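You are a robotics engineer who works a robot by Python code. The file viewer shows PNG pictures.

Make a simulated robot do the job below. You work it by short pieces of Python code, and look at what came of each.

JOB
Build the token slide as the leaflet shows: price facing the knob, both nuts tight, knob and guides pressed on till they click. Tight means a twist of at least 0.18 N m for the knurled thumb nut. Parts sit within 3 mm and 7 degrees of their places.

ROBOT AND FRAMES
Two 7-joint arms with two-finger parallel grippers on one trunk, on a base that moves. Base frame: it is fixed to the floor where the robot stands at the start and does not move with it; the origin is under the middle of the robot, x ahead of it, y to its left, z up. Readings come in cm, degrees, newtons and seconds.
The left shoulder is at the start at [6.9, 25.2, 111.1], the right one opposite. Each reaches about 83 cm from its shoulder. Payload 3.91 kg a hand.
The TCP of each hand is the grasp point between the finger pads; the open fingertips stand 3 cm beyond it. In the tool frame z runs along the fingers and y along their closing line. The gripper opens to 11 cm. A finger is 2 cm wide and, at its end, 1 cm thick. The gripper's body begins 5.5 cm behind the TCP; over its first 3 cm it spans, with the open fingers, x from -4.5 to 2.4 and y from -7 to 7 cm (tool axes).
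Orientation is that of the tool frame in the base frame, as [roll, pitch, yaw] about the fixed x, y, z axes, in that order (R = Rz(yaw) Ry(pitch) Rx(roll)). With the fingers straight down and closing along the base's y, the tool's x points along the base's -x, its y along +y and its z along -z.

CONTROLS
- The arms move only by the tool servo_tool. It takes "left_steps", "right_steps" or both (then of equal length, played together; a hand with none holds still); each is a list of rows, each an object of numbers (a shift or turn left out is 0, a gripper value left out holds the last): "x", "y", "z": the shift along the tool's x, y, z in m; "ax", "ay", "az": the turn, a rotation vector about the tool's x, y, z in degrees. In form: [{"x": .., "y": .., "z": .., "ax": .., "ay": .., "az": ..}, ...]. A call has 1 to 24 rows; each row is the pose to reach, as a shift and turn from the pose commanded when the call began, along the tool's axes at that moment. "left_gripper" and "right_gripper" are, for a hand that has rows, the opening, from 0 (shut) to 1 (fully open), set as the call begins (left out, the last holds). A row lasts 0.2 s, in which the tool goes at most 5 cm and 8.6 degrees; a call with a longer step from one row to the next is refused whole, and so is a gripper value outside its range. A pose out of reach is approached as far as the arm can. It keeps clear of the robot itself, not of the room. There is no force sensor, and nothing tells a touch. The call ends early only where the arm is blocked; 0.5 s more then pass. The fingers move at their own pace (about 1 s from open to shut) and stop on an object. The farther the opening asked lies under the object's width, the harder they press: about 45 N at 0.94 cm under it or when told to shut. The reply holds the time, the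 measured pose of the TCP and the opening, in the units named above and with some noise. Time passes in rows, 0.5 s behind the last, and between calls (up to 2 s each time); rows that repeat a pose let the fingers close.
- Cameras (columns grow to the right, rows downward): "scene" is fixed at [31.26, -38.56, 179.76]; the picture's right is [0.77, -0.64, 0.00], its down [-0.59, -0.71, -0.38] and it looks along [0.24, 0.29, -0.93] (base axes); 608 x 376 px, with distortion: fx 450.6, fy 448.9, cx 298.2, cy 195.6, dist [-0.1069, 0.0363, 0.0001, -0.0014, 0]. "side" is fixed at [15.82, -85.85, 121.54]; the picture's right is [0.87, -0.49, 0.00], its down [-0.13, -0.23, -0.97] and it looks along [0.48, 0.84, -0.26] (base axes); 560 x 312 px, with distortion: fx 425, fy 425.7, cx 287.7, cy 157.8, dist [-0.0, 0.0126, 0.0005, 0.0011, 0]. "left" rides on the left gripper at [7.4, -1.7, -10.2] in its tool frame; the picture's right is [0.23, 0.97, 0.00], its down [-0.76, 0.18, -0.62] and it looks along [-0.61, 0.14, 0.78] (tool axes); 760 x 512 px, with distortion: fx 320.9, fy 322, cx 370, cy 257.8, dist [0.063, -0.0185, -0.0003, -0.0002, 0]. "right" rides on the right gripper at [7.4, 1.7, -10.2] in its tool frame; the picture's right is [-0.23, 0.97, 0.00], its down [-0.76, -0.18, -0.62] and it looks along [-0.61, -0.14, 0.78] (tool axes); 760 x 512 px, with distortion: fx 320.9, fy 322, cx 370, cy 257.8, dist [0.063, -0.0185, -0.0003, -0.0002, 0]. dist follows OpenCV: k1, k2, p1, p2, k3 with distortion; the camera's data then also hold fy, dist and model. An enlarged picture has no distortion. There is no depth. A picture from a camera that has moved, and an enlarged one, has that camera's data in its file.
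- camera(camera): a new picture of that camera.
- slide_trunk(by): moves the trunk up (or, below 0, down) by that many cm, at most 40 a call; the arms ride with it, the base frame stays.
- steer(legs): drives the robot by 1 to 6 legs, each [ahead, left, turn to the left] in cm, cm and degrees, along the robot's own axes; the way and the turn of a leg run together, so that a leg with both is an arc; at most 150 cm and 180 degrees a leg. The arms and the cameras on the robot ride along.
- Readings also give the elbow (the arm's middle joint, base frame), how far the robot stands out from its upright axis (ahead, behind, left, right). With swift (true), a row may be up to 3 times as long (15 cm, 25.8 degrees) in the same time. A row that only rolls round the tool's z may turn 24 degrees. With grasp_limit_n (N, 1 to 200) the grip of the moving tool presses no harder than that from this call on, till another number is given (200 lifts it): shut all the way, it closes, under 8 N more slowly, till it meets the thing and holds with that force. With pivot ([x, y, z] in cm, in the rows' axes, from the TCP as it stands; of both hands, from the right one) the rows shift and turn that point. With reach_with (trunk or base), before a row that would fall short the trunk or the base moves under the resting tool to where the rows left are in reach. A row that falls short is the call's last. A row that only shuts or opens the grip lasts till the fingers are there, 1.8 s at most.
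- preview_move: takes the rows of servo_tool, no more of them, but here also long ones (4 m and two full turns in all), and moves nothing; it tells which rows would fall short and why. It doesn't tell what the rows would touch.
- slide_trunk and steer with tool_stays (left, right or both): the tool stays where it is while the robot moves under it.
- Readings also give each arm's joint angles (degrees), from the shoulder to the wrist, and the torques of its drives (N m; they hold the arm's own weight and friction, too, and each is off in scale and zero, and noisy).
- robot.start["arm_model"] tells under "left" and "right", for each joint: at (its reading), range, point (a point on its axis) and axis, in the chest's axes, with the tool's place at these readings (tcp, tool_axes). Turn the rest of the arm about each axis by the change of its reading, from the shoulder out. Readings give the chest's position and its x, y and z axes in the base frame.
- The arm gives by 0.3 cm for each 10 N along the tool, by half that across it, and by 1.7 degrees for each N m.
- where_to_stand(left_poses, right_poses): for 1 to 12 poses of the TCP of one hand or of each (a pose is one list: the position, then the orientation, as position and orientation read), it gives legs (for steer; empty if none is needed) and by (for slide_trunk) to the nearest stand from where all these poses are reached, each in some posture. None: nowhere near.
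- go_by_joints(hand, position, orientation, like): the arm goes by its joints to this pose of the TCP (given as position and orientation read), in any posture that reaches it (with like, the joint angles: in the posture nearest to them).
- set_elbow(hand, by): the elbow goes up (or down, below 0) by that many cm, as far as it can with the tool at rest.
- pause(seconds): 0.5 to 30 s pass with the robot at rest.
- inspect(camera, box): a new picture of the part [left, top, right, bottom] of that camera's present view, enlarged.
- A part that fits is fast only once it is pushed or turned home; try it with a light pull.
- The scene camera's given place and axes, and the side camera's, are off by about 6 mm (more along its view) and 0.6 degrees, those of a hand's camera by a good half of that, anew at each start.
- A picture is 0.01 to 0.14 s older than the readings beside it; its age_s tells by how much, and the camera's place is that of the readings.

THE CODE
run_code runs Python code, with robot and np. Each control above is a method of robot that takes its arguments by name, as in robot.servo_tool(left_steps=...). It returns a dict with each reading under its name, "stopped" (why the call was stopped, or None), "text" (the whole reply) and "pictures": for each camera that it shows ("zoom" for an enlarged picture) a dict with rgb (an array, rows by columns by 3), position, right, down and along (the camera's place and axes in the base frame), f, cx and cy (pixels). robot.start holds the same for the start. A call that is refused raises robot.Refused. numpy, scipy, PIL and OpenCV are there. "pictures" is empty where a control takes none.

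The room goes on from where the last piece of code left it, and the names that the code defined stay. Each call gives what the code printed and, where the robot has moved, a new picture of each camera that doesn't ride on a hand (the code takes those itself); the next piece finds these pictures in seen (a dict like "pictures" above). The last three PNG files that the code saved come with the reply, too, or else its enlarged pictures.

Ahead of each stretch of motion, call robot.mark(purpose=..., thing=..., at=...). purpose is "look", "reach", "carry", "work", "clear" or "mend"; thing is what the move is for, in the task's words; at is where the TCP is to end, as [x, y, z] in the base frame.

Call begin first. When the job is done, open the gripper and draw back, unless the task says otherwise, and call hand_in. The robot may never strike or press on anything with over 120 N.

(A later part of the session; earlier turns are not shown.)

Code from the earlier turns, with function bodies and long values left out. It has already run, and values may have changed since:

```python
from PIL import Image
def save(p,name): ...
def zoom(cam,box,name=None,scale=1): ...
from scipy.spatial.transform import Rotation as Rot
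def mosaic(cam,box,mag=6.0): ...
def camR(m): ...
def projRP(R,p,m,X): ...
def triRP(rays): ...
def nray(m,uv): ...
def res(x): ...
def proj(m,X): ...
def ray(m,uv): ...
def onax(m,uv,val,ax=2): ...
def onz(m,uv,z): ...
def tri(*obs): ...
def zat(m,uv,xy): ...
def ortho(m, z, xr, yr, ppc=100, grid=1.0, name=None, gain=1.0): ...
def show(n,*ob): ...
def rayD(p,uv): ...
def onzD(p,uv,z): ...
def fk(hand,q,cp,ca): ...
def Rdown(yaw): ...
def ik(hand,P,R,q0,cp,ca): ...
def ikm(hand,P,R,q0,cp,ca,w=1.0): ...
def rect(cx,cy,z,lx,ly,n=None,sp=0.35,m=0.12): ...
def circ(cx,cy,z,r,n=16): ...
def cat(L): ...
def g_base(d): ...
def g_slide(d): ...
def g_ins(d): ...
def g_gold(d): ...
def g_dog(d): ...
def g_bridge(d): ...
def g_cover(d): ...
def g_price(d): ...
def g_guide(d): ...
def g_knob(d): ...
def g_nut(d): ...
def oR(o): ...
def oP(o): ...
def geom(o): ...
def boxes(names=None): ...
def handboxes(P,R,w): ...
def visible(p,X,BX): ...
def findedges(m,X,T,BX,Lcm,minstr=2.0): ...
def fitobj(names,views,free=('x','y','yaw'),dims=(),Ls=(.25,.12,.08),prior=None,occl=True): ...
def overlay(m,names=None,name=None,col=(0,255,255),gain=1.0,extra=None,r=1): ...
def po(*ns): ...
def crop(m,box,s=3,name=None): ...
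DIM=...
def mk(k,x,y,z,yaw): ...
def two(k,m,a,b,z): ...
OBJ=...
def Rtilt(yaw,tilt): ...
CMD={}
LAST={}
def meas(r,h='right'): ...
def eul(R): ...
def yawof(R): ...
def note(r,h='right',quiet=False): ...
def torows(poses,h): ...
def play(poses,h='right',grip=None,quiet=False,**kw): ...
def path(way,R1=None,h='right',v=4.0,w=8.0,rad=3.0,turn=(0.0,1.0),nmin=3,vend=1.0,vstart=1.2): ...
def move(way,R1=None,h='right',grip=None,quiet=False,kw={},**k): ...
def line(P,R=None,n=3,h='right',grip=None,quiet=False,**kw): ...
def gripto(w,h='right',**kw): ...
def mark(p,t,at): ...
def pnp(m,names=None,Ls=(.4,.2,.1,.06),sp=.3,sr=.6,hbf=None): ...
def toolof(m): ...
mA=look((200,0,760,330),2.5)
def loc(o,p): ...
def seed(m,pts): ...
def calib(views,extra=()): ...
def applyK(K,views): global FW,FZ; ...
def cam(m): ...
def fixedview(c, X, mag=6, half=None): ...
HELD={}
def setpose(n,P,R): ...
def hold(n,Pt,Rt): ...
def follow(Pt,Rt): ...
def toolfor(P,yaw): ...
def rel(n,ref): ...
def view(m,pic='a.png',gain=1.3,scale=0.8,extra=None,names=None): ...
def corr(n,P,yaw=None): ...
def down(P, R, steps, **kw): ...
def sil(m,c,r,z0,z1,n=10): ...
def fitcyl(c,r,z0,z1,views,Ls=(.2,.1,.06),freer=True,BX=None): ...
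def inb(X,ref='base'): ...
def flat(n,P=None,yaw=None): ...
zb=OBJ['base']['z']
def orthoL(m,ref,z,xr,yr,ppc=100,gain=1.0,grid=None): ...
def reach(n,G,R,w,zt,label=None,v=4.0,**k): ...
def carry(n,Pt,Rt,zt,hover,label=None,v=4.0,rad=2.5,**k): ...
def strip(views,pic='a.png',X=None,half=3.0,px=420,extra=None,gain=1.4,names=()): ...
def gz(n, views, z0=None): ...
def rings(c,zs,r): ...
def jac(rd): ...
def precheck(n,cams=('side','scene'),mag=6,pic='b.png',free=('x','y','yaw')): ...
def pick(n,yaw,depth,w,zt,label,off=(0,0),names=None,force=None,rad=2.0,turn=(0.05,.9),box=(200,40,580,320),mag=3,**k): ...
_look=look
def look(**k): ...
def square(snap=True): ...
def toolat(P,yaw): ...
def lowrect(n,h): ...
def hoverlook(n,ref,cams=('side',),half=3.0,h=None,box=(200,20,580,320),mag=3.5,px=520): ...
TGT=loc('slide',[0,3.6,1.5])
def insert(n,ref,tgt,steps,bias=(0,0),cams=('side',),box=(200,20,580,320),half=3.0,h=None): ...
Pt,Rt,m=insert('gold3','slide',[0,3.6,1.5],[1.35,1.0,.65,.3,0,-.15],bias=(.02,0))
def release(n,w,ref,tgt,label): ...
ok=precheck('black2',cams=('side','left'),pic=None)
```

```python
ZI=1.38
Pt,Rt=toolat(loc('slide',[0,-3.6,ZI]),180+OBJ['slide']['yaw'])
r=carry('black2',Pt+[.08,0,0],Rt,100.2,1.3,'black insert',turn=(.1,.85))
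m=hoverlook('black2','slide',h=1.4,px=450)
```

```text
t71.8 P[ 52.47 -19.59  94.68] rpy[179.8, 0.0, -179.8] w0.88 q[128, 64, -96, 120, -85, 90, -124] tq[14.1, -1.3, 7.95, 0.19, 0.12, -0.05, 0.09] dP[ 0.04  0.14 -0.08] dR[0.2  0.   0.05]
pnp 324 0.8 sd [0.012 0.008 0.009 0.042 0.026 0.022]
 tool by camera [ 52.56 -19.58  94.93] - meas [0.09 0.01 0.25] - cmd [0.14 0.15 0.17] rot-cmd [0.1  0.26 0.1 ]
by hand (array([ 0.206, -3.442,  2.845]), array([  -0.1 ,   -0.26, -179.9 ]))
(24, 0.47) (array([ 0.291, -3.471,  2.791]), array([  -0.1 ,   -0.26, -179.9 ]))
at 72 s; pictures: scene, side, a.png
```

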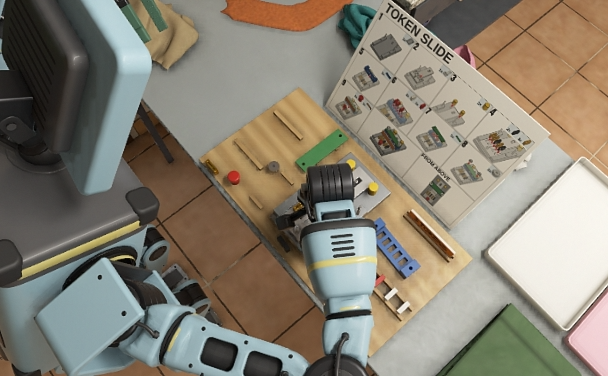

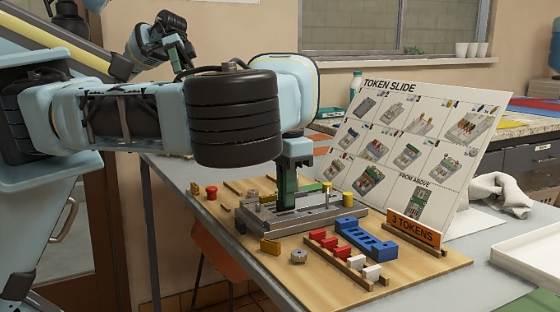

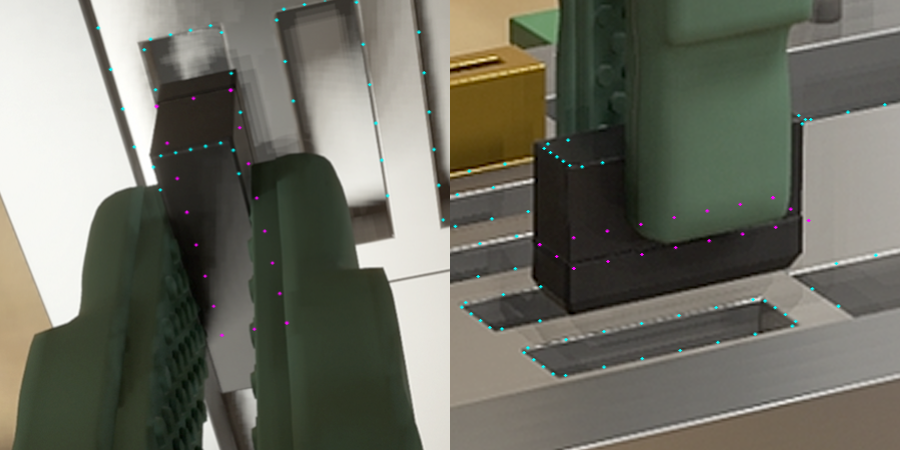

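```python
Pt,Rt,m=insert('black2','slide',[0,-3.6,ZI],[1.25,.95,.6,.3,0,-.12],bias=(.06,0))
```

```text
t73.4 P[ 52.32 -19.81  93.38] rpy[179.7, 0.2, -179.9] w0.86 q[127, 64, -97, 121, -87, 88, -124] tq[12.05, -1.28, 6.48, -0.27, 0.22, 0.42, 0.06] dP[0.12 0.05 0.15] dR[ 0.3  -0.2   0.05]
pnp 251 0.75 sd [0.015 0.013 0.012 0.066 0.037 0.022]
 tool by camera [ 52.31 -19.81  93.49] - meas [-0.01 -0.    0.11] - cmd [0.11 0.05 0.26] rot-cmd [ 0.22 -0.02  0.07]
by hand (array([ 0.045, -3.703,  1.354]), array([ -0.22,   0.02, 179.97]))
at 73 s; pictures: scene, side, a.png
```

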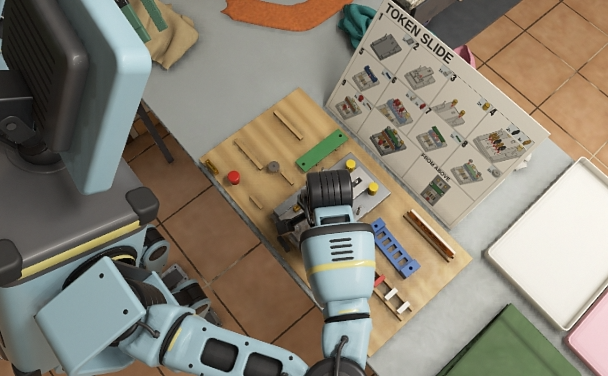

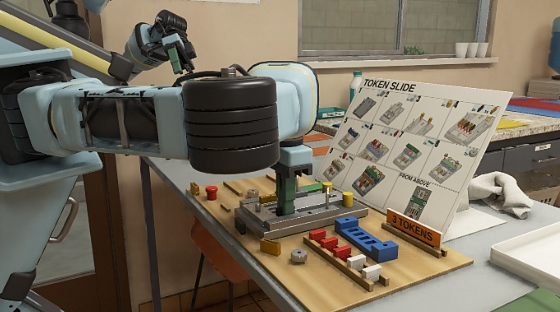

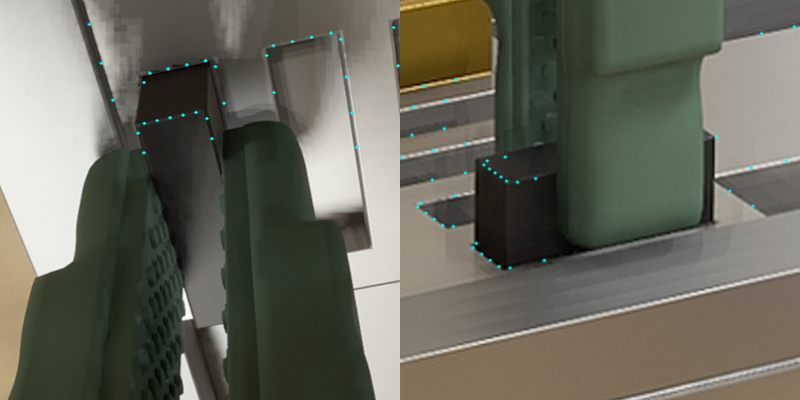

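```python
release('black2',4.5,'slide',[0,-3.6,ZI],'black insert')
ok=precheck('gold2',cams=('side','left'),pic=None)
G=oP(OBJ['gold2'])+[0,0,1.95]; P0=CMD['right'][0]
ps=path([[P0[0],P0[1],96.5],[G[0],G[1],96.5],G],Rdown(208.26),rad=2,turn=(.2,.9))
pv=robot.preview_move(right_steps=torows(ps,'right'))['text']; print(pv)
if ok and 'every row' in pv:
    m=pick('gold2',208.26,1.1,None,96.5,'gold insert',turn=(.2,.9)); square()
    view(m,scale=.5)
```

```text
precheck gold2 (111, 0.27) moved [-0.01  0.    0.  ] 0.1
every row is in reach
t76.1 P[ 45.6  -26.68  90.85] rpy[-179.8, -0.1, -151.8] w4.47 q[125, 82, -98, 131, -91, 88, -160] tq[9.01, -1.63, 7.21, 0.37, -0.02, -0.14, 0.06] dP[-0.    0.15  0.05] dR[-0.22 -0.01 -0.06]
t76.6 P[ 45.6  -26.68  90.83] rpy[-179.8, -0.1, -151.8] w3.54 q[125, 82, -98, 131, -91, 88, -160] tq[9.51, -1.64, 7.25, 0.61, 0.11, -0.05, 0.07] dP[-0.    0.15  0.03] dR[-0.22 -0.01 -0.06]
pnp 46 0.18 sd [0.019 0.024 0.015 0.078 0.076 0.027]
 tool by camera [ 45.64 -26.75  90.87] - meas [ 0.04 -0.07  0.04] - cmd [0.04 0.08 0.07] rot-cmd [-0.27 -0.01  0.02]
(43, 0.18)
gold2 {'x': 45.598, 'y': -26.821, 'z': 88.905, 'yaw': 118.363}
held gold2 [ 0.07 -0.04  1.97] [-0.12 -0.24 90.08]
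at 77 s; pictures: scene, side, a.png
```

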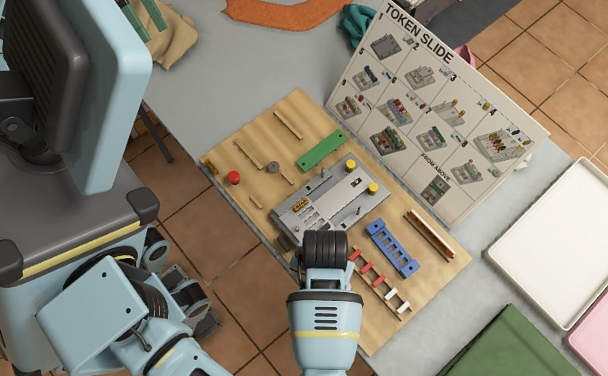

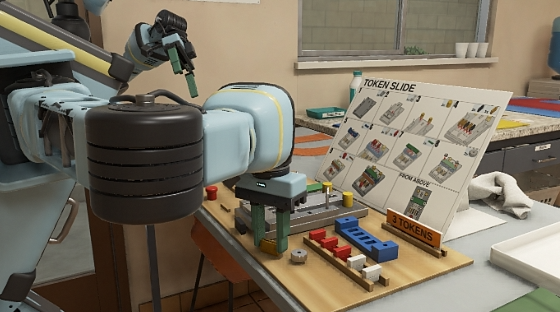

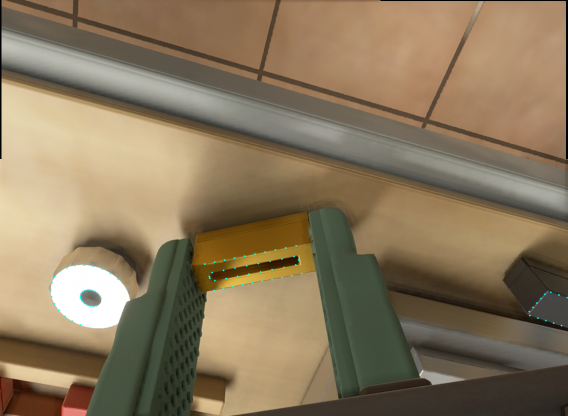

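```python
Pt,Rt=toolat(loc('slide',[0,-1.8,ZI]),90+OBJ['slide']['yaw'])
r=carry('gold2',Pt,Rt,97.0,1.3,'gold insert',turn=(.12,.85))
m=hoverlook('gold2','slide',h=1.4,px=450,cams=('side','left'))
```

```text
t80.6 P[ 52.39 -18.12  94.45] rpy[-180.0, -0.3, 90.2] w3.53 q[129, 62, -98, 121, -85, 88, -31] tq[13.88, -2.53, 7.93, -0.52, 0.0, -0.16, 0.02] dP[-0.01 -0.09 -0.1 ] dR[0.3  0.   0.05]
pnp 267 1.14 sd [0.014 0.015 0.014 0.069 0.037 0.023]
 tool by camera [ 52.44 -18.04  94.58] - meas [0.05 0.08 0.13] - cmd [ 0.04 -0.01  0.02] rot-cmd [-0.09  0.16  0.25]
by hand (array([ 0.039, -1.815,  2.705]), array([-0.09,  0.16,  0.25]))
(75, 0.49) (array([ 0.052, -1.832,  2.696]), array([-0.09,  0.16,  0.24]))
at 81 s; pictures: scene, side, a.png
```

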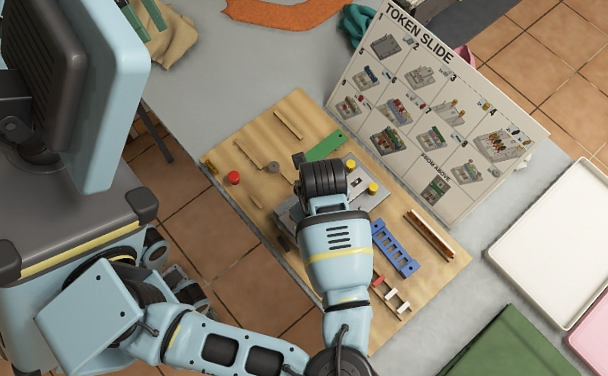

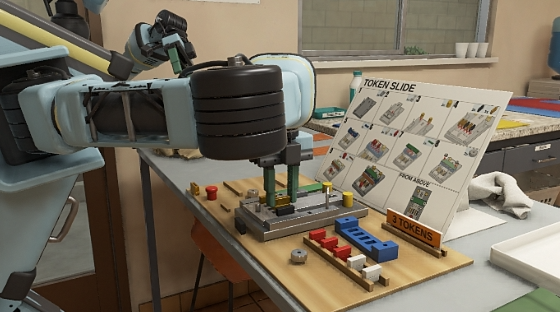

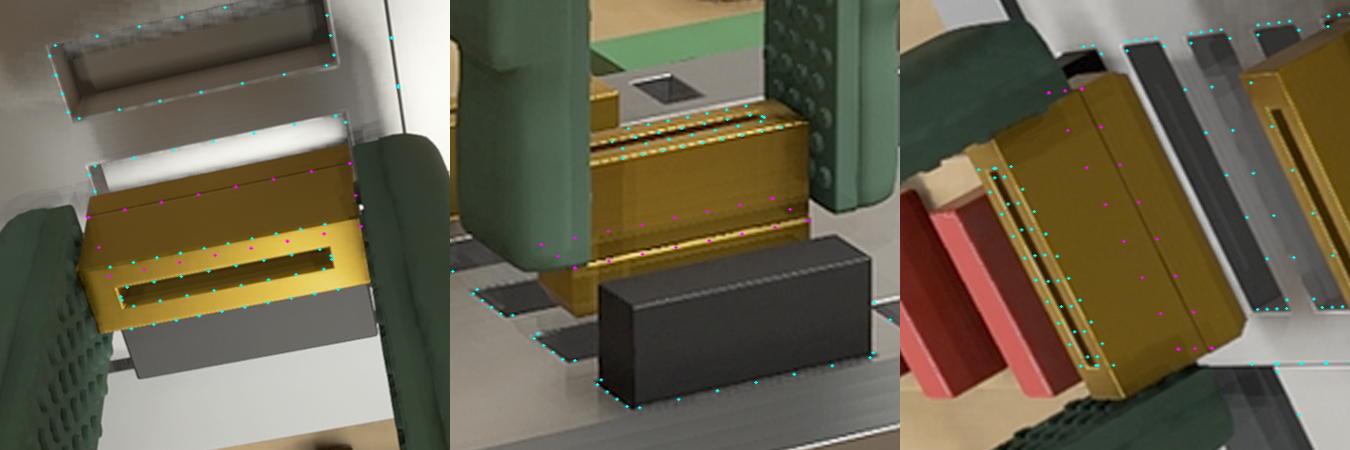

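```python
Pt,Rt,m=insert('gold2','slide',[0,-1.8,ZI],[1.05,.7,.35,.05,-.12],bias=(.02,-.01))
a=orthoL(mA,'base',-1.4,(-17.5,-13.5),(-4,4),80,1.3,1); Image.fromarray(a).save('b.png')
print(rel('black1','base'))
```

```text
t81.8 P[ 52.32 -18.11  93.19] rpy[-180.0, -0.2, 89.9] w3.53 q[128, 62, -98, 121, -87, 87, -31] tq[13.41, -2.56, 7.87, 0.07, 0.33, -0.35, 0.06] dP[-0.05 -0.1   0.07] dR[ 0.2  -0.   -0.01]
pnp 232 1.06 sd [0.016 0.019 0.023 0.106 0.052 0.043]
 tool by camera [ 52.43 -17.99  93.27] - meas [0.11 0.12 0.08] - cmd [0.07 0.02 0.15] rot-cmd [-0.22  0.09  0.  ]
by hand (array([ 0.043, -1.778,  1.388]), array([-0.22,  0.09, -0.23]))
(array([-15.812,  -0.083,  -1.211]), array([ 0.  ,  0.  , 85.56]))
at 82 s; pictures: scene, side, a.png, b.png
```

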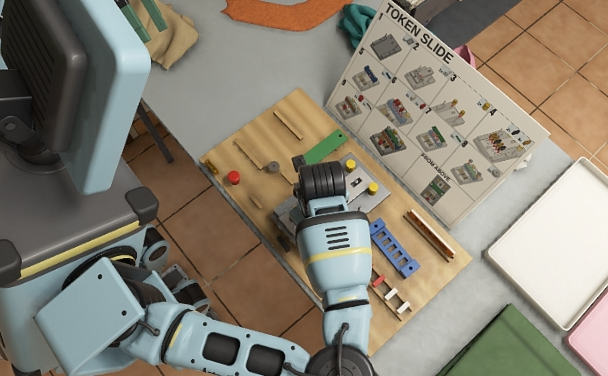

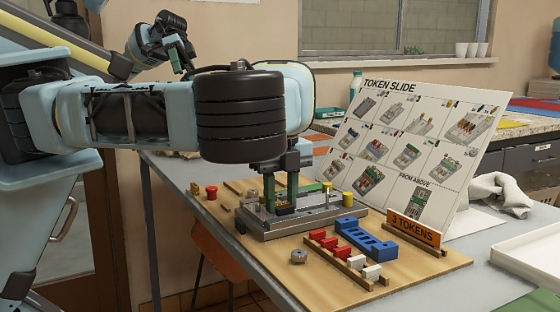

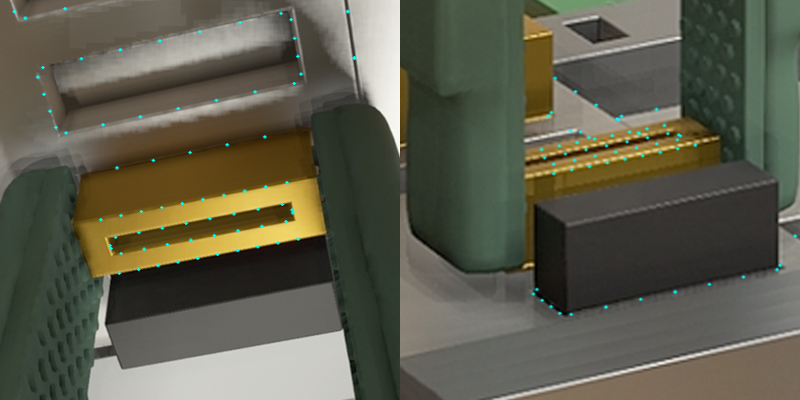

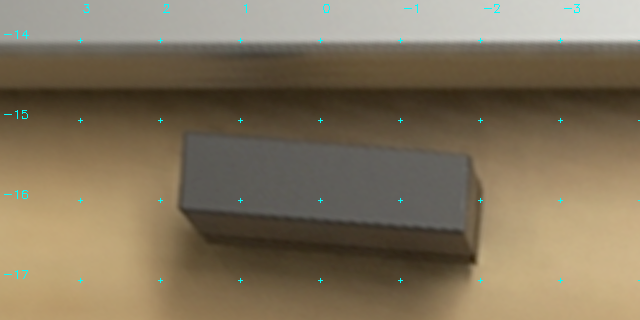

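```python
release('gold2',4.45,'slide',[0,-1.8,ZI],'gold insert')
ok=precheck('black1',cams=('side','left'),pic=None)
if ok:
    m=pick('black1',175.98,1.1,None,96.0,'black insert',off=(-.15,0),turn=(.15,.8)); square()
    view(m,'b.png',scale=.4)
    if 3.4<LAST['right_gripper_width']<3.7:
        Pt,Rt=toolat(loc('slide',[0,0,ZI]),90+OBJ['slide']['yaw'])
        r=carry('black1',Pt,Rt,97.2,1.3,'black insert',turn=(.2,.82))
        m=hoverlook('black1','slide',h=1.4,px=450,cams=('side','left'))
```

```text
precheck black1 (71, 0.45) moved [-0.   -0.05  0.  ] -0.1
t85.6 P[ 44.65 -16.33  90.62] rpy[179.9, 0.1, 176.1] w4.42 q[125, 66, -99, 138, -92, 86, -105] tq[11.43, -1.63, 6.48, 0.39, 0.0, -0.14, 0.1] dP[ 0.2  -0.02 -0.17] dR[ 0.09 -0.11  0.12]
t86.1 P[ 44.66 -16.32  90.61] rpy[179.9, 0.1, 176.1] w3.48 q[125, 66, -99, 138, -92, 86, -105] tq[11.69, -1.28, 6.57, 0.52, 0.11, -0.07, 0.08] dP[ 0.21 -0.01 -0.18] dR[ 0.09 -0.11  0.12]
pnp 15 0.21 sd [0.077 0.035 0.086 0.079 0.083 0.058]
 tool by camera [ 44.58 -16.36  90.64] - meas [-0.08 -0.04  0.03] - cmd [ 0.13 -0.05 -0.15] rot-cmd [ 0.06 -0.1   0.14]
(23, 0.51)
black1 {'x': 44.6, 'y': -16.356, 'z': 88.89, 'yaw': 86.405}
held black1 [-0.02  0.    1.75] [ 0.1   0.07 90.29]
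t89.4 P[ 52.3  -16.19  94.33] rpy[179.9, -0.2, 90.2] w3.48 q[131, 59, -100, 121, -84, 87, -28] tq[14.98, -1.5, 7.97, -0.22, 0.07, -0.12, 0.04] dP[-0.06 -0.05 -0.  ] dR[ 0.2  -0.1   0.05]
pnp 276 0.97 sd [0.012 0.011 0.011 0.052 0.038 0.027]
 tool by camera [ 52.45 -16.1   94.47] - meas [0.15 0.09 0.14] - cmd [0.09 0.04 0.14] rot-cmd [-0.03 -0.09  0.04]
by hand (array([0.097, 0.043, 2.823]), array([-0.03, -0.09,  0.04]))
(42, 0.41) (array([ 0.097, -0.021,  2.731]), array([-0.03, -0.09,  0.01]))
at 89 s; pictures: scene, side, b.png, a.png
```

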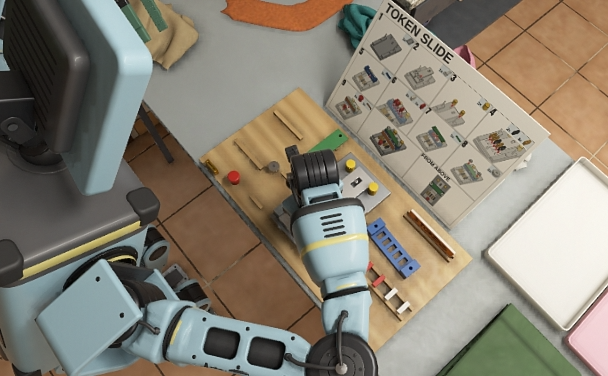

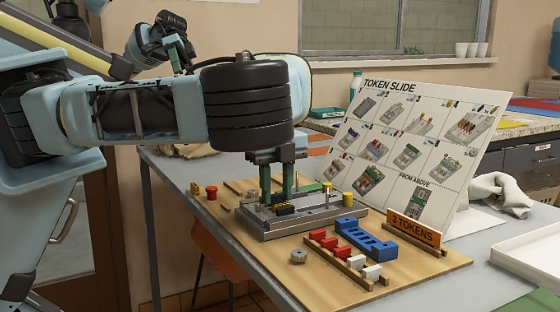

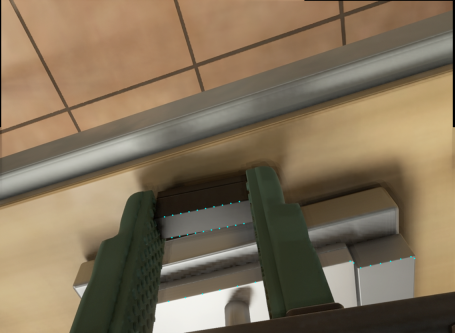

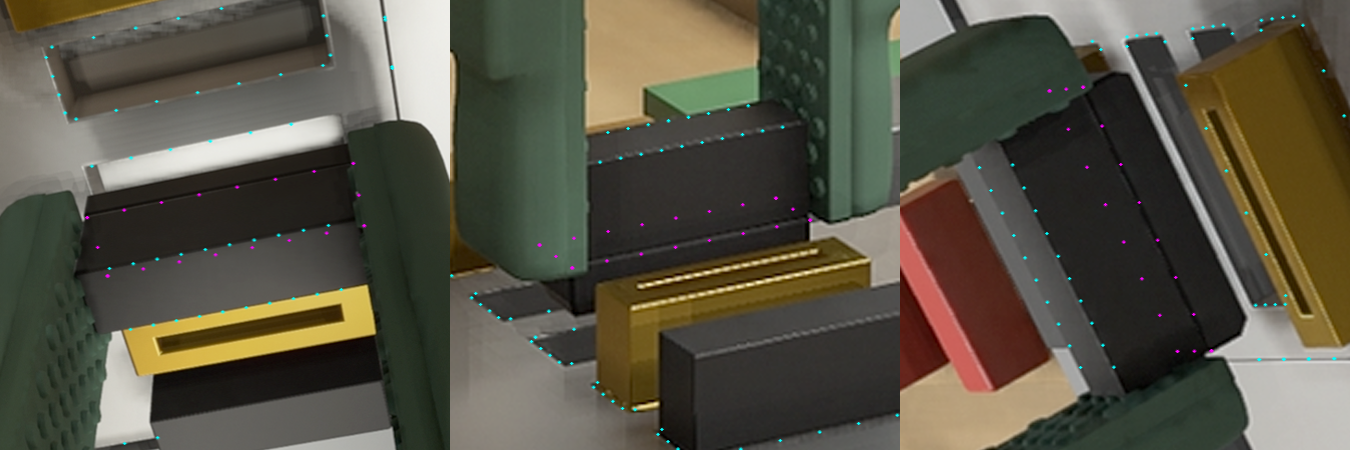

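```python
Pt,Rt,m=insert('black1','slide',[0,0,ZI],[1.05,.7,.35,.05,-.1],bias=(.04,0))
```

```text
t90.6 P[ 52.37 -16.04  93.07] rpy[179.8, -0.1, 90.3] w3.48 q[129, 59, -100, 122, -86, 86, -28] tq[14.25, -2.68, 7.55, 0.57, 0.5, -0.22, 0.09] dP[0.07 0.08 0.19] dR[ 0.1  -0.2   0.17]
pnp 262 1.11 sd [0.021 0.013 0.014 0.076 0.077 0.029]
 tool by camera [ 52.35 -16.07  93.11] - meas [-0.02 -0.03  0.04] - cmd [0.05 0.05 0.23] rot-cmd [-0.19  0.07 -0.03]
by hand (array([-0.005, -0.003,  1.363]), array([-0.19,  0.07, -0.05]))
at 91 s; pictures: scene, side, a.png
```

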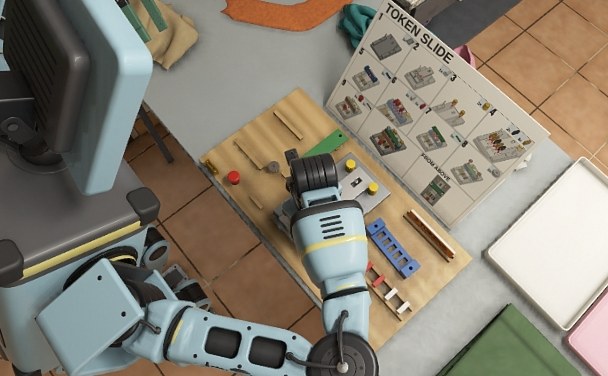

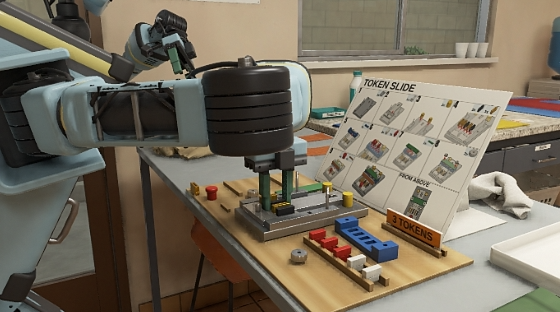

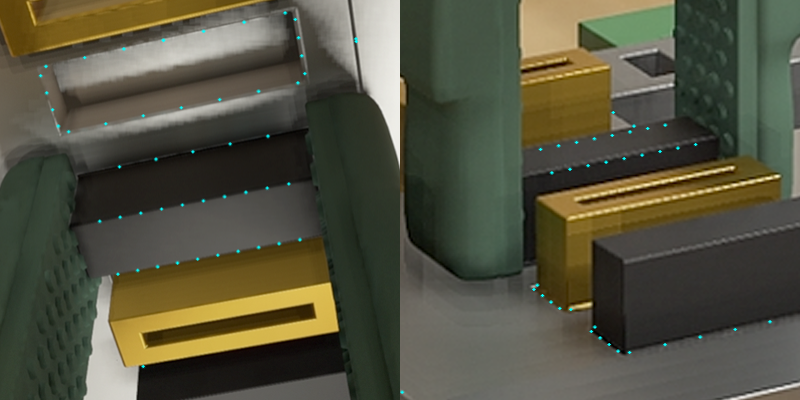

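```python
release('black1',4.0,'slide',[0,0,ZI],'black insert')
ok=precheck('gold1',cams=('side','scene','left'),pic=None)
if ok:
    m=pick('gold1',180.96,1.1,4.4,97.5,'gold insert',off=(0,-.1),turn=(.1,.85)); square()
    view(m,'b.png',scale=.4)
    if 3.4<LAST['right_gripper_width']<3.7:
        Pt,Rt=toolat(loc('slide',[0,1.8,ZI]),90+OBJ['slide']['yaw'])
        r=carry('gold1',Pt,Rt,97.5,1.3,'gold insert',turn=(.12,.85))
        m=hoverlook('gold1','slide',h=1.4,px=450,cams=('side','left'))
```

```text
precheck gold1 (165, 0.31) moved [ 0.   -0.06  0.  ] 0.0
t94.7 P[43.51  7.94 90.68] rpy[-180.0, -0.1, -179.2] w4.38 q[124, 18, -97, 122, -89, 83, -77] tq[16.52, -0.3, 7.92, 0.23, 0.06, -0.13, 0.08] dP[-0.03 -0.2  -0.08] dR[-0.    0.1  -0.16]
t95.3 P[43.51  7.95 90.7 ] rpy[-180.0, 0.0, -179.2] w3.53 q[124, 18, -97, 122, -89, 83, -77] tq[16.11, -0.11, 7.77, 0.25, 0.1, -0.08, 0.05] dP[-0.03 -0.19 -0.06] dR[-0.   -0.   -0.16]
pnp 0 0.0 sd [0.08 0.08 0.08 0.08 0.08 0.08]
 tool by camera [43.52  8.05 90.73] - meas [0.01 0.1  0.03] - cmd [-0.01 -0.1  -0.03] rot-cmd [-0.    0.   -0.16]
(43, 0.49)
gold1 {'x': 43.46, 'y': 8.012, 'z': 88.857, 'yaw': -89.097}
held gold1 [ 0.06 -0.03  1.87] [ -0.    0.  -89.9]
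t99.0 P[ 52.52 -14.31  94.4 ] rpy[179.9, 0.0, 90.3] w3.52 q[130, 56, -99, 121, -85, 87, -26] tq[14.98, -1.43, 8.11, -0.63, 0.15, -0.14, 0.04] dP[ 0.14  0.12 -0.06] dR[ 0.   -0.1   0.15]
pnp 293 1.47 sd [0.021 0.016 0.016 0.075 0.063 0.04 ]
 tool by camera [ 52.61 -14.33  94.46] - meas [ 0.09 -0.02  0.06] - cmd [0.23 0.1  0.01] rot-cmd [-0.02 -0.03  0.17]
by hand (array([0.226, 1.894, 2.687]), array([   0.02,    0.03, -179.83]))
(72, 0.48) (array([0.238, 1.876, 2.674]), array([   0.02,    0.03, -179.74]))
at 99 s; pictures: scene, side, b.png, a.png
```

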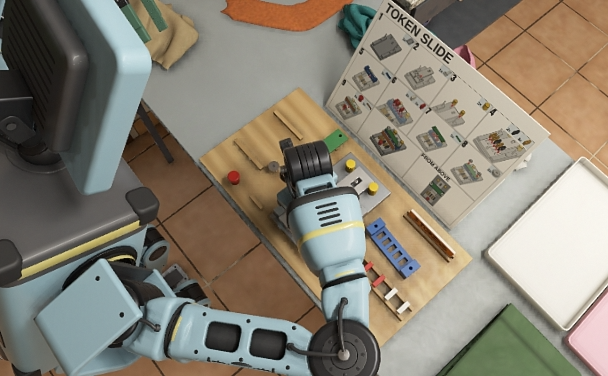

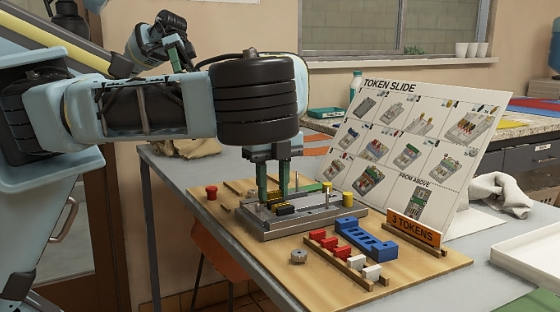

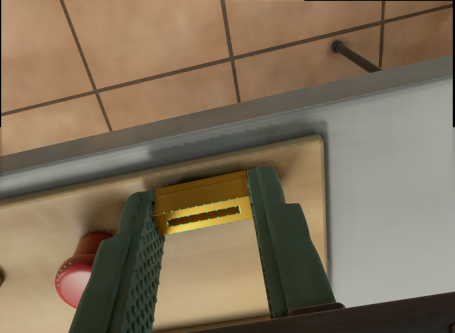

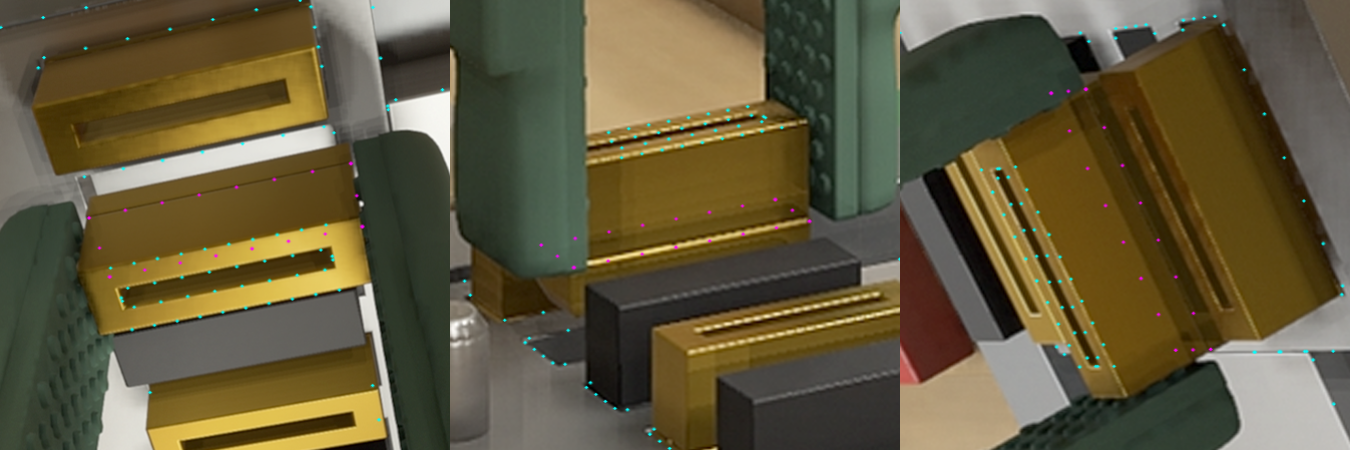

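```python
Pt,Rt,m=insert('gold1','slide',[0,1.8,ZI],[1.2,.95,.65,.35,.05,-.1],bias=(.02,0))
```

```text
t100.5 P[ 52.24 -14.48  93.12] rpy[179.7, 0.0, 89.8] w3.52 q[129, 56, -100, 122, -87, 86, -25] tq[14.08, -1.95, 6.88, 0.48, 0.86, 0.29, 0.08] dP[0.07 0.02 0.06] dR[-0.   -0.3  -0.09]
pnp 237 1.0 sd [0.036 0.017 0.02  0.103 0.118 0.056]
 tool by camera [ 52.37 -14.43  93.17] - meas [0.13 0.05 0.05] - cmd [0.2  0.07 0.11] rot-cmd [-0.53  0.42 -0.36]
by hand (array([-0.018,  1.763,  1.381]), array([  0.53,  -0.42, 179.38]))
at 101 s; pictures: scene, side, a.png
```

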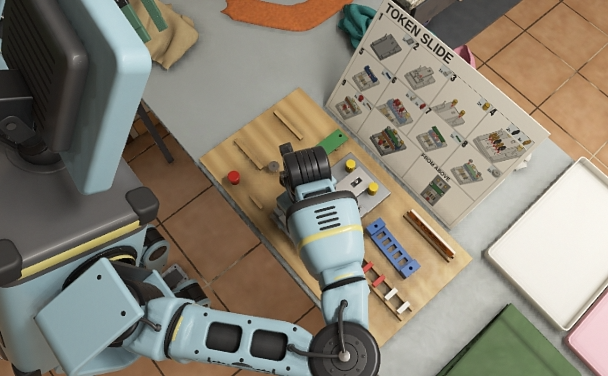

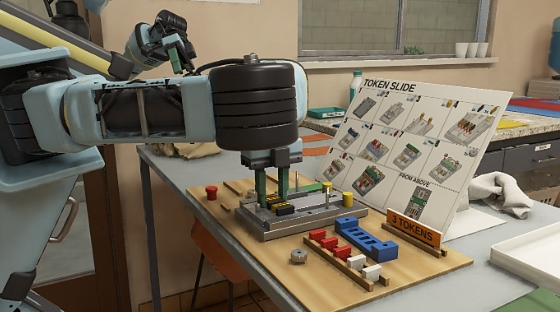

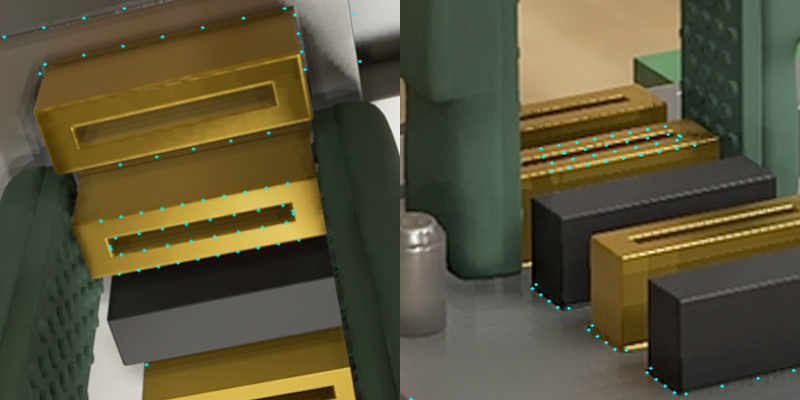

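```python
release('gold1',5.0,'slide',[0,1.8,ZI],'gold insert')
ok=precheck('bridge',cams=('side',),mag=4,pic=None)
if ok:
    m=pick('bridge',90+OBJ['bridge']['yaw'],1.27+.88,None,98.0,'bridge',box=(100,0,680,330),mag=2.5,rad=2.5); square()
    view(m,scale=.5)
    sv=mosaic('scene',[265,145,400,265]); vs=fixedview('side',oP(OBJ['black1'])); vl=fixedview('left',oP(OBJ['black1']))
    Image.fromarray(crop(sv,(100,200,560,600),1.2)['rgb']).save('b.png')
    print(fitobj(['slide'],[sv],('x','y','yaw'),Ls=(.1,.06)),rel('slide','base'))
    for n in ['gold3','gold1','black1','gold2','black2']: print(n,fitobj([n],[sv,vs,vl],('x','y','z','yaw'),Ls=(.1,.06)),rel(n,'slide'))
```

```text
precheck bridge (179, 0.26) moved [0.01 0.   0.  ] 0.0
t103.7 P[ 61.52 -32.02  90.14] rpy[179.9, 0.0, 86.3] w5.03 q[125, 64, -102, 92, -87, 83, -59] tq[16.5, -1.24, 8.71, 0.28, 0.1, -0.03, 0.08] dP[-0.05 -0.2   0.11] dR[-0.01 -0.1   0.23]
t104.7 P[ 61.55 -31.97  90.16] rpy[179.9, -0.1, 86.3] w3.91 q[125, 64, -102, 92, -87, 83, -59] tq[16.03, -1.34, 8.32, 0.14, -0.01, -0.03, 0.09] dP[-0.02 -0.15  0.13] dR[ 0.09 -0.11  0.23]
pnp 115 0.37 sd [0.015 0.018 0.01  0.085 0.053 0.05 ]
 tool by camera [ 61.74 -31.93  90.2 ] - meas [0.19 0.04 0.04] - cmd [ 0.17 -0.11  0.17] rot-cmd [0.03 0.1  0.16]
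(151, 0.5)
bridge {'x': 61.71, 'y': -31.812, 'z': 89.183, 'yaw': -3.731}
held bridge [ 0.11 -0.03  1.02] [-0.02 -0.1  90.03]
(204, 0.73) (array([-8.046, -0.009, -0.195]), array([ 0.  ,  0.  , -0.28]))
gold3 (164, 0.66) (array([0.042, 3.575, 1.399]), array([ 0.  ,  0.  , -0.02]))
gold1 (166, 0.45) (array([-0.02 ,  1.784,  1.401]), array([ 0.  ,  0.  , -0.09]))
black1 (106, 0.77) (array([-0.021,  0.034,  1.406]), array([0.  , 0.  , 0.35]))
gold2 (166, 0.45) (array([ 0.029, -1.771,  1.403]), array([ 0.  ,  0.  , -0.15]))
black2 (106, 0.94) (array([-0.027, -3.603,  1.406]), array([0.  , 0.  , 0.25]))
at 105 s; pictures: scene, side, a.png, b.png
```

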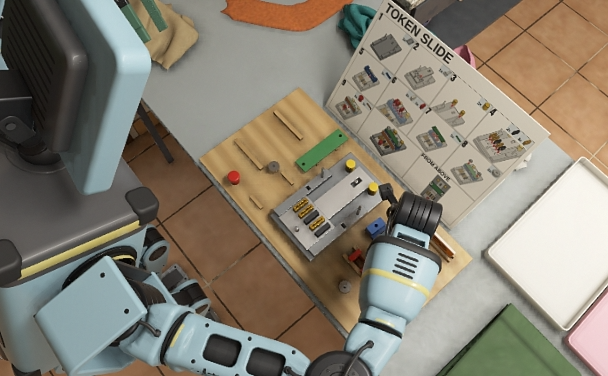

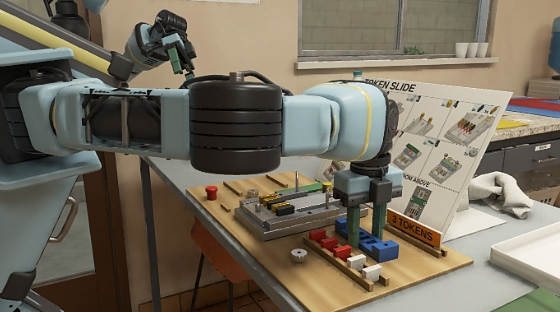

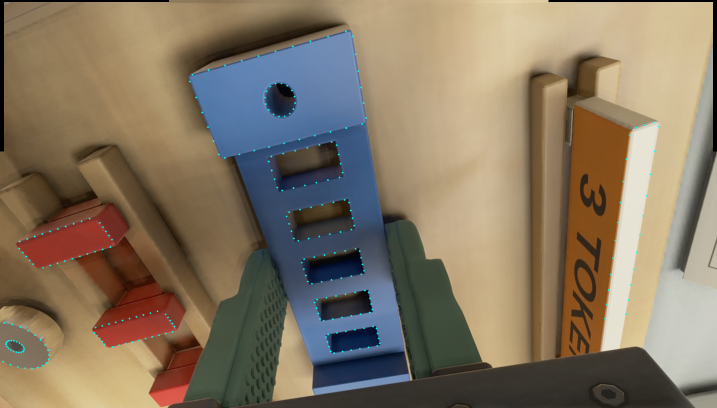

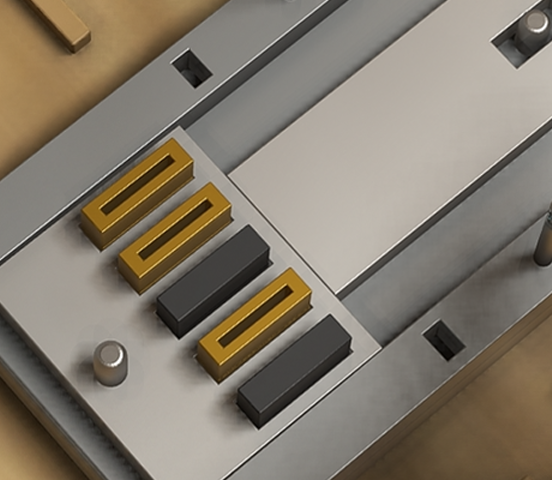

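```python
ZB=2.5
Pt,Rt=toolat(loc('base',[0,0,ZB]),90+OBJ['base']['yaw'])
r=carry('bridge',Pt,Rt,100.3,5.0,'bridge',rad=1.6,v=3.5)
m=look(pic=None)
vs=fixedview('side',loc('base',[0,0,5]),5); vl=fixedview('left',loc('base',[0,0,5]),6)
print('by hand',rel('bridge','base'))
print(fitobj(['bridge'],[m,vs],('x','y','z','roll','pitch','yaw'),Ls=(.12,.06)),rel('bridge','base'))
exs=np.vstack([rings(loc('base',[0,s*5.7,0]),[zb+4.5],.22) for s in(-1,1)])
view(m,extra=exs,scale=.7)
a=overlay(crop(vs,(130,40,440,270),2.2),names=['bridge'],extra=exs); Image.fromarray(a).save('b.png')
```

```text
t106.9 P[ 60.57 -16.35  98.59] rpy[-179.9, 0.3, 90.2] w3.91 q[132, 50, -97, 101, -81, 92, -39] tq[17.79, -1.49, 8.87, -0.53, 0.15, -0.15, 0.02] dP[ 0.12 -0.13 -0.03] dR[-0.3   0.1  -0.22]
pnp 492 0.91 sd [0.016 0.014 0.009 0.043 0.038 0.023]
 tool by camera [ 60.56 -16.28  98.68] - meas [-0.01  0.07  0.09] - cmd [ 0.12 -0.06  0.06] rot-cmd [-0.16  0.12 -0.09]
by hand (array([ 0.113, -0.062,  7.561]), array([-0.15,  0.12, -0.1 ]))
(249, 0.51) (array([ 0.12 , -0.054,  7.57 ]), array([-0.23,  0.11, -0.06]))
at 107 s; pictures: scene, side, a.png, b.png
```

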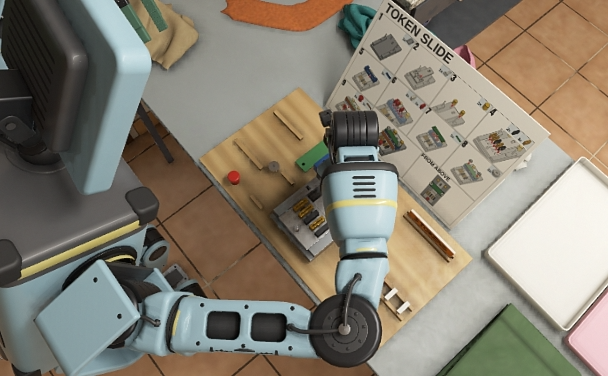

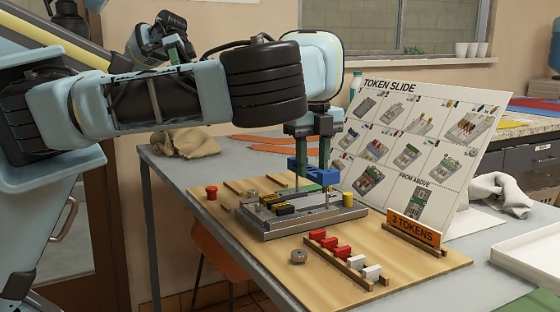

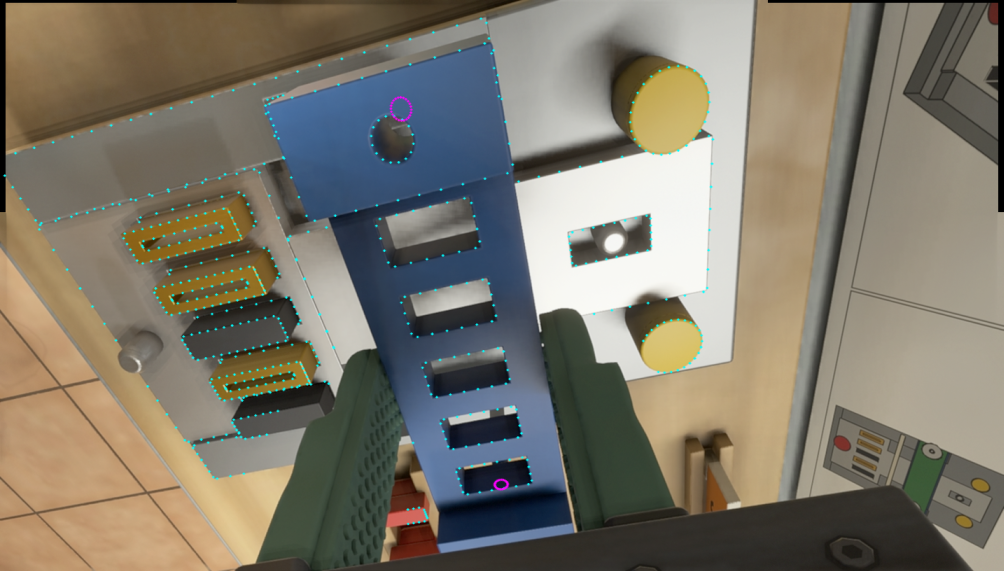

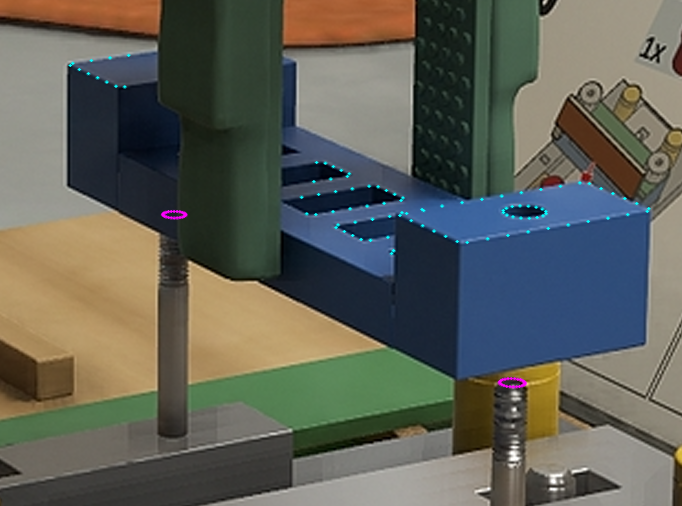

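```python
hold('bridge',*toolof(m))
Pt,Rt=corr('bridge',loc('base',[0,0,ZB]),OBJ['base']['yaw'])
r=down(Pt,Rt,[4.85,4.55,4.25,3.9])
m=look(pic=None); print(rel('bridge','base'))
if rel('bridge','base')[0][2]<ZB+4.15:
    r=down(Pt,Rt,[3.3,2.4,1.5,.8,.3,0,-.15])
    m=look(pic=None); print(rel('bridge','base'))
vs=fixedview('side',loc('base',[0,0,2]),5); view(m,scale=.5); view(vs,'b.png',scale=1,names=['bridge'])
```

```text
held bridge [ 0.12 -0.03  1.01] [-0.08 -0.01 90.04]
t108.0 P[ 60.32 -16.19  97.35] rpy[-179.8, 0.3, 90.2] w3.91 q[131, 50, -97, 102, -82, 90, -39] tq[18.24, -2.27, 8.96, -1.01, -0.01, -0.15, 0.09] dP[-0.01 -0.03 -0.1 ] dR[-0.3   0.2  -0.28]
pnp 478 0.95 sd [0.013 0.014 0.008 0.043 0.035 0.019]
 tool by camera [ 60.45 -16.19  97.49] - meas [ 0.13 -0.    0.14] - cmd [ 0.12 -0.03  0.04] rot-cmd [-0.19  0.19 -0.11]
(array([0.006, 0.028, 6.384]), array([-0.26,  0.18, -0.02]))
t109.6 P[ 60.39 -16.17  93.55] rpy[-179.9, -0.1, 90.2] w3.91 q[130, 50, -101, 103, -84, 86, -38] tq[17.12, -2.3, 8.33, -0.13, -0.06, -0.02, 0.14] dP[ 0.06 -0.01  0.15] dR[ 0.1   0.1  -0.28]
pnp 419 0.94 sd [0.011 0.011 0.007 0.043 0.039 0.021]
 tool by camera [ 60.51 -16.13  93.62] - meas [0.12 0.04 0.07] - cmd [0.18 0.03 0.22] rot-cmd [-0.03  0.05 -0.13]
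(array([0.07 , 0.09 , 2.514]), array([-0.1 ,  0.04, -0.04]))
at 110 s; pictures: scene, side, a.png, b.png
```

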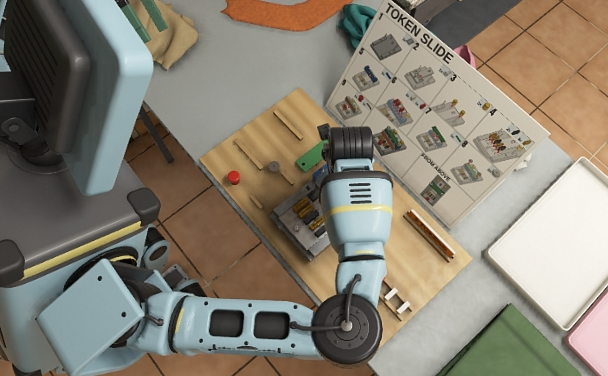

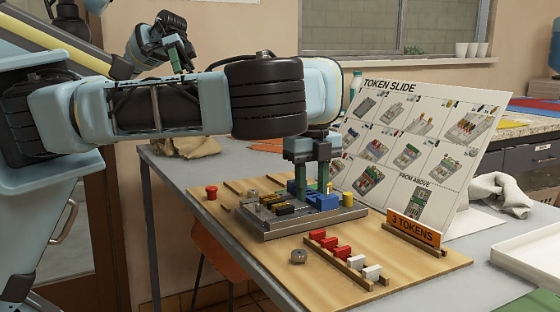

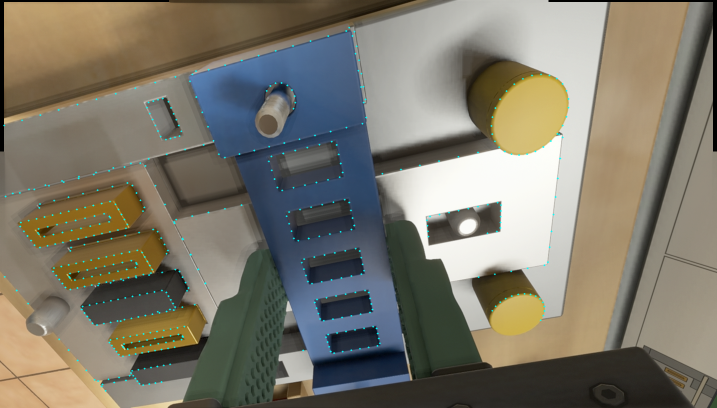

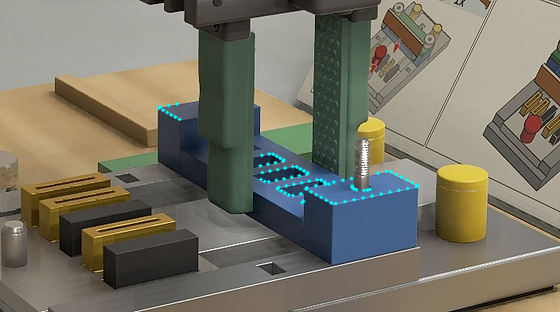

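```python
release('bridge',4.8,'base',[.06,.08,ZB],'bridge')
print(fitobj(['bridge'],[look(pic=None,names=['base','slide','guideL','guideR','gold1','gold3']),vs],('x','y','z','yaw'),Ls=(.1,.06)),rel('bridge','base'))
ZD=-1.27+1.2
ok=precheck('dog1',cams=('side',),pic=None)
if ok:
    m=pick('dog1',90.42,.85,None,99.3,'red dog',off=(0,-.35),rad=2.5); square()
    view(m,'b.png',scale=.5)
    if 2.8<LAST['right_gripper_width']<3.1:
        Pt,Rt=toolat(loc('bridge',[0,3.6,ZD]),90+OBJ['bridge']['yaw'])
        r=carry('dog1',Pt,Rt,100.3,1.95,'red dog')
        m=hoverlook('dog1','bridge',h=1.2,px=450,cams=('side','left'))
```

```text
pnp 325 0.86 sd [0.012 0.011 0.006 0.041 0.041 0.021]
 tool by camera [ 60.5  -16.15  93.51] - meas [0.03 0.   0.1 ] - cmd [0.18 0.02 0.11] rot-cmd [-0.03  0.06 -0.13]
(234, 0.44) (array([0.062, 0.078, 2.487]), array([ 0.  ,  0.  , -0.03]))
precheck dog1 (28, 0.22) moved [-0.   -0.02  0.  ] 1.3
t112.6 P[ 54.28 -28.25  90.99] rpy[-179.8, -0.1, 90.2] w4.76 q[125, 72, -100, 112, -90, 86, -50] tq[13.18, -1.95, 8.42, 0.13, 0.04, -0.11, 0.08] dP[-0.04  0.02 -0.39] dR[ 0.1   0.2  -0.22]
t113.4 P[ 54.23 -28.37  90.94] rpy[-179.5, 0.1, 90.4] w3.75 q[125, 71, -100, 112, -89, 86, -50] tq[14.28, -2.66, 9.6, -0.51, -0.34, -0.57, 0.07] dP[-0.09 -0.1  -0.44] dR[-0.1   0.5  -0.02]
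pnp 61 0.49 sd [0.018 0.012 0.022 0.076 0.071 0.076]
 tool by camera [ 54.35 -28.28  91.02] - meas [0.12 0.09 0.08] - cmd [ 0.03 -0.01 -0.36] rot-cmd [-0.1   0.41 -0.16]
(30, 0.17)
dog1 {'x': 54.318, 'y': -27.883, 'z': 89.227, 'yaw': 0.341}
held dog1 [ 0.4  -0.02  1.79] [ 0.1  -0.41 90.08]
at 113 s; pictures: scene, side, b.png
```

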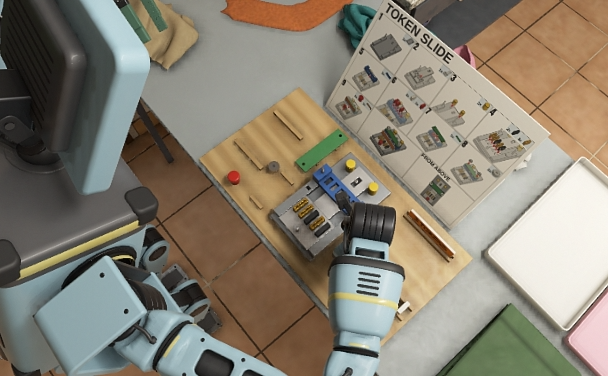

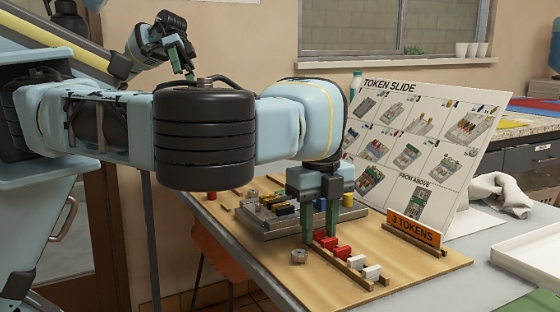

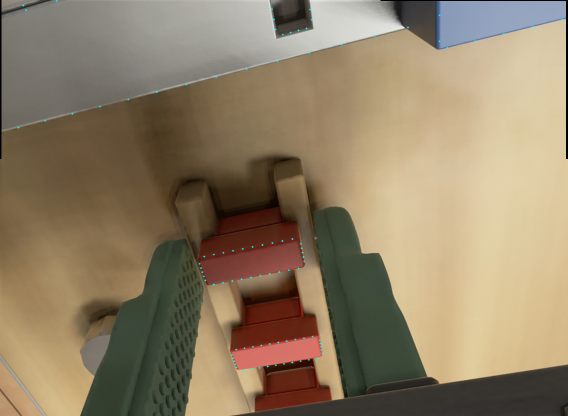

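```python
HELD.clear(); mark('mend','red dog',CMD['right'][0])
r=gripto(4.4)
r=line(CMD['right'][0]+[0,0,.25],n=1)
m=look(pic=None,box=(200,40,580,320),mag=3)
```

```text
t114.2 P[ 54.4  -28.38  90.95] rpy[-180.0, -0.1, 90.5] w4.40 q[125, 72, -100, 112, -90, 86, -51] tq[12.92, -1.5, 8.31, 0.39, 0.03, -0.1, 0.08] dP[ 0.08 -0.11 -0.43] dR[0.1  0.   0.08]
t114.7 P[ 54.21 -28.29  91.38] rpy[-180.0, -0.1, 90.3] w4.40 q[125, 72, -99, 112, -89, 86, -50] tq[13.31, -1.43, 8.44, 0.33, 0.17, -0.06, 0.03] dP[-0.11 -0.02 -0.25] dR[ 0.1   0.   -0.12]
pnp 85 0.38 sd [0.029 0.017 0.028 0.119 0.104 0.086]
 tool by camera [ 54.36 -28.35  91.39] - meas [ 0.15 -0.06  0.01] - cmd [ 0.05 -0.08 -0.24] rot-cmd [-0.02 -0.09 -0.17]
at 115 s; pictures: scene, side, 538_zoom.png, 539_zoom.png, 540_zoom.png
```

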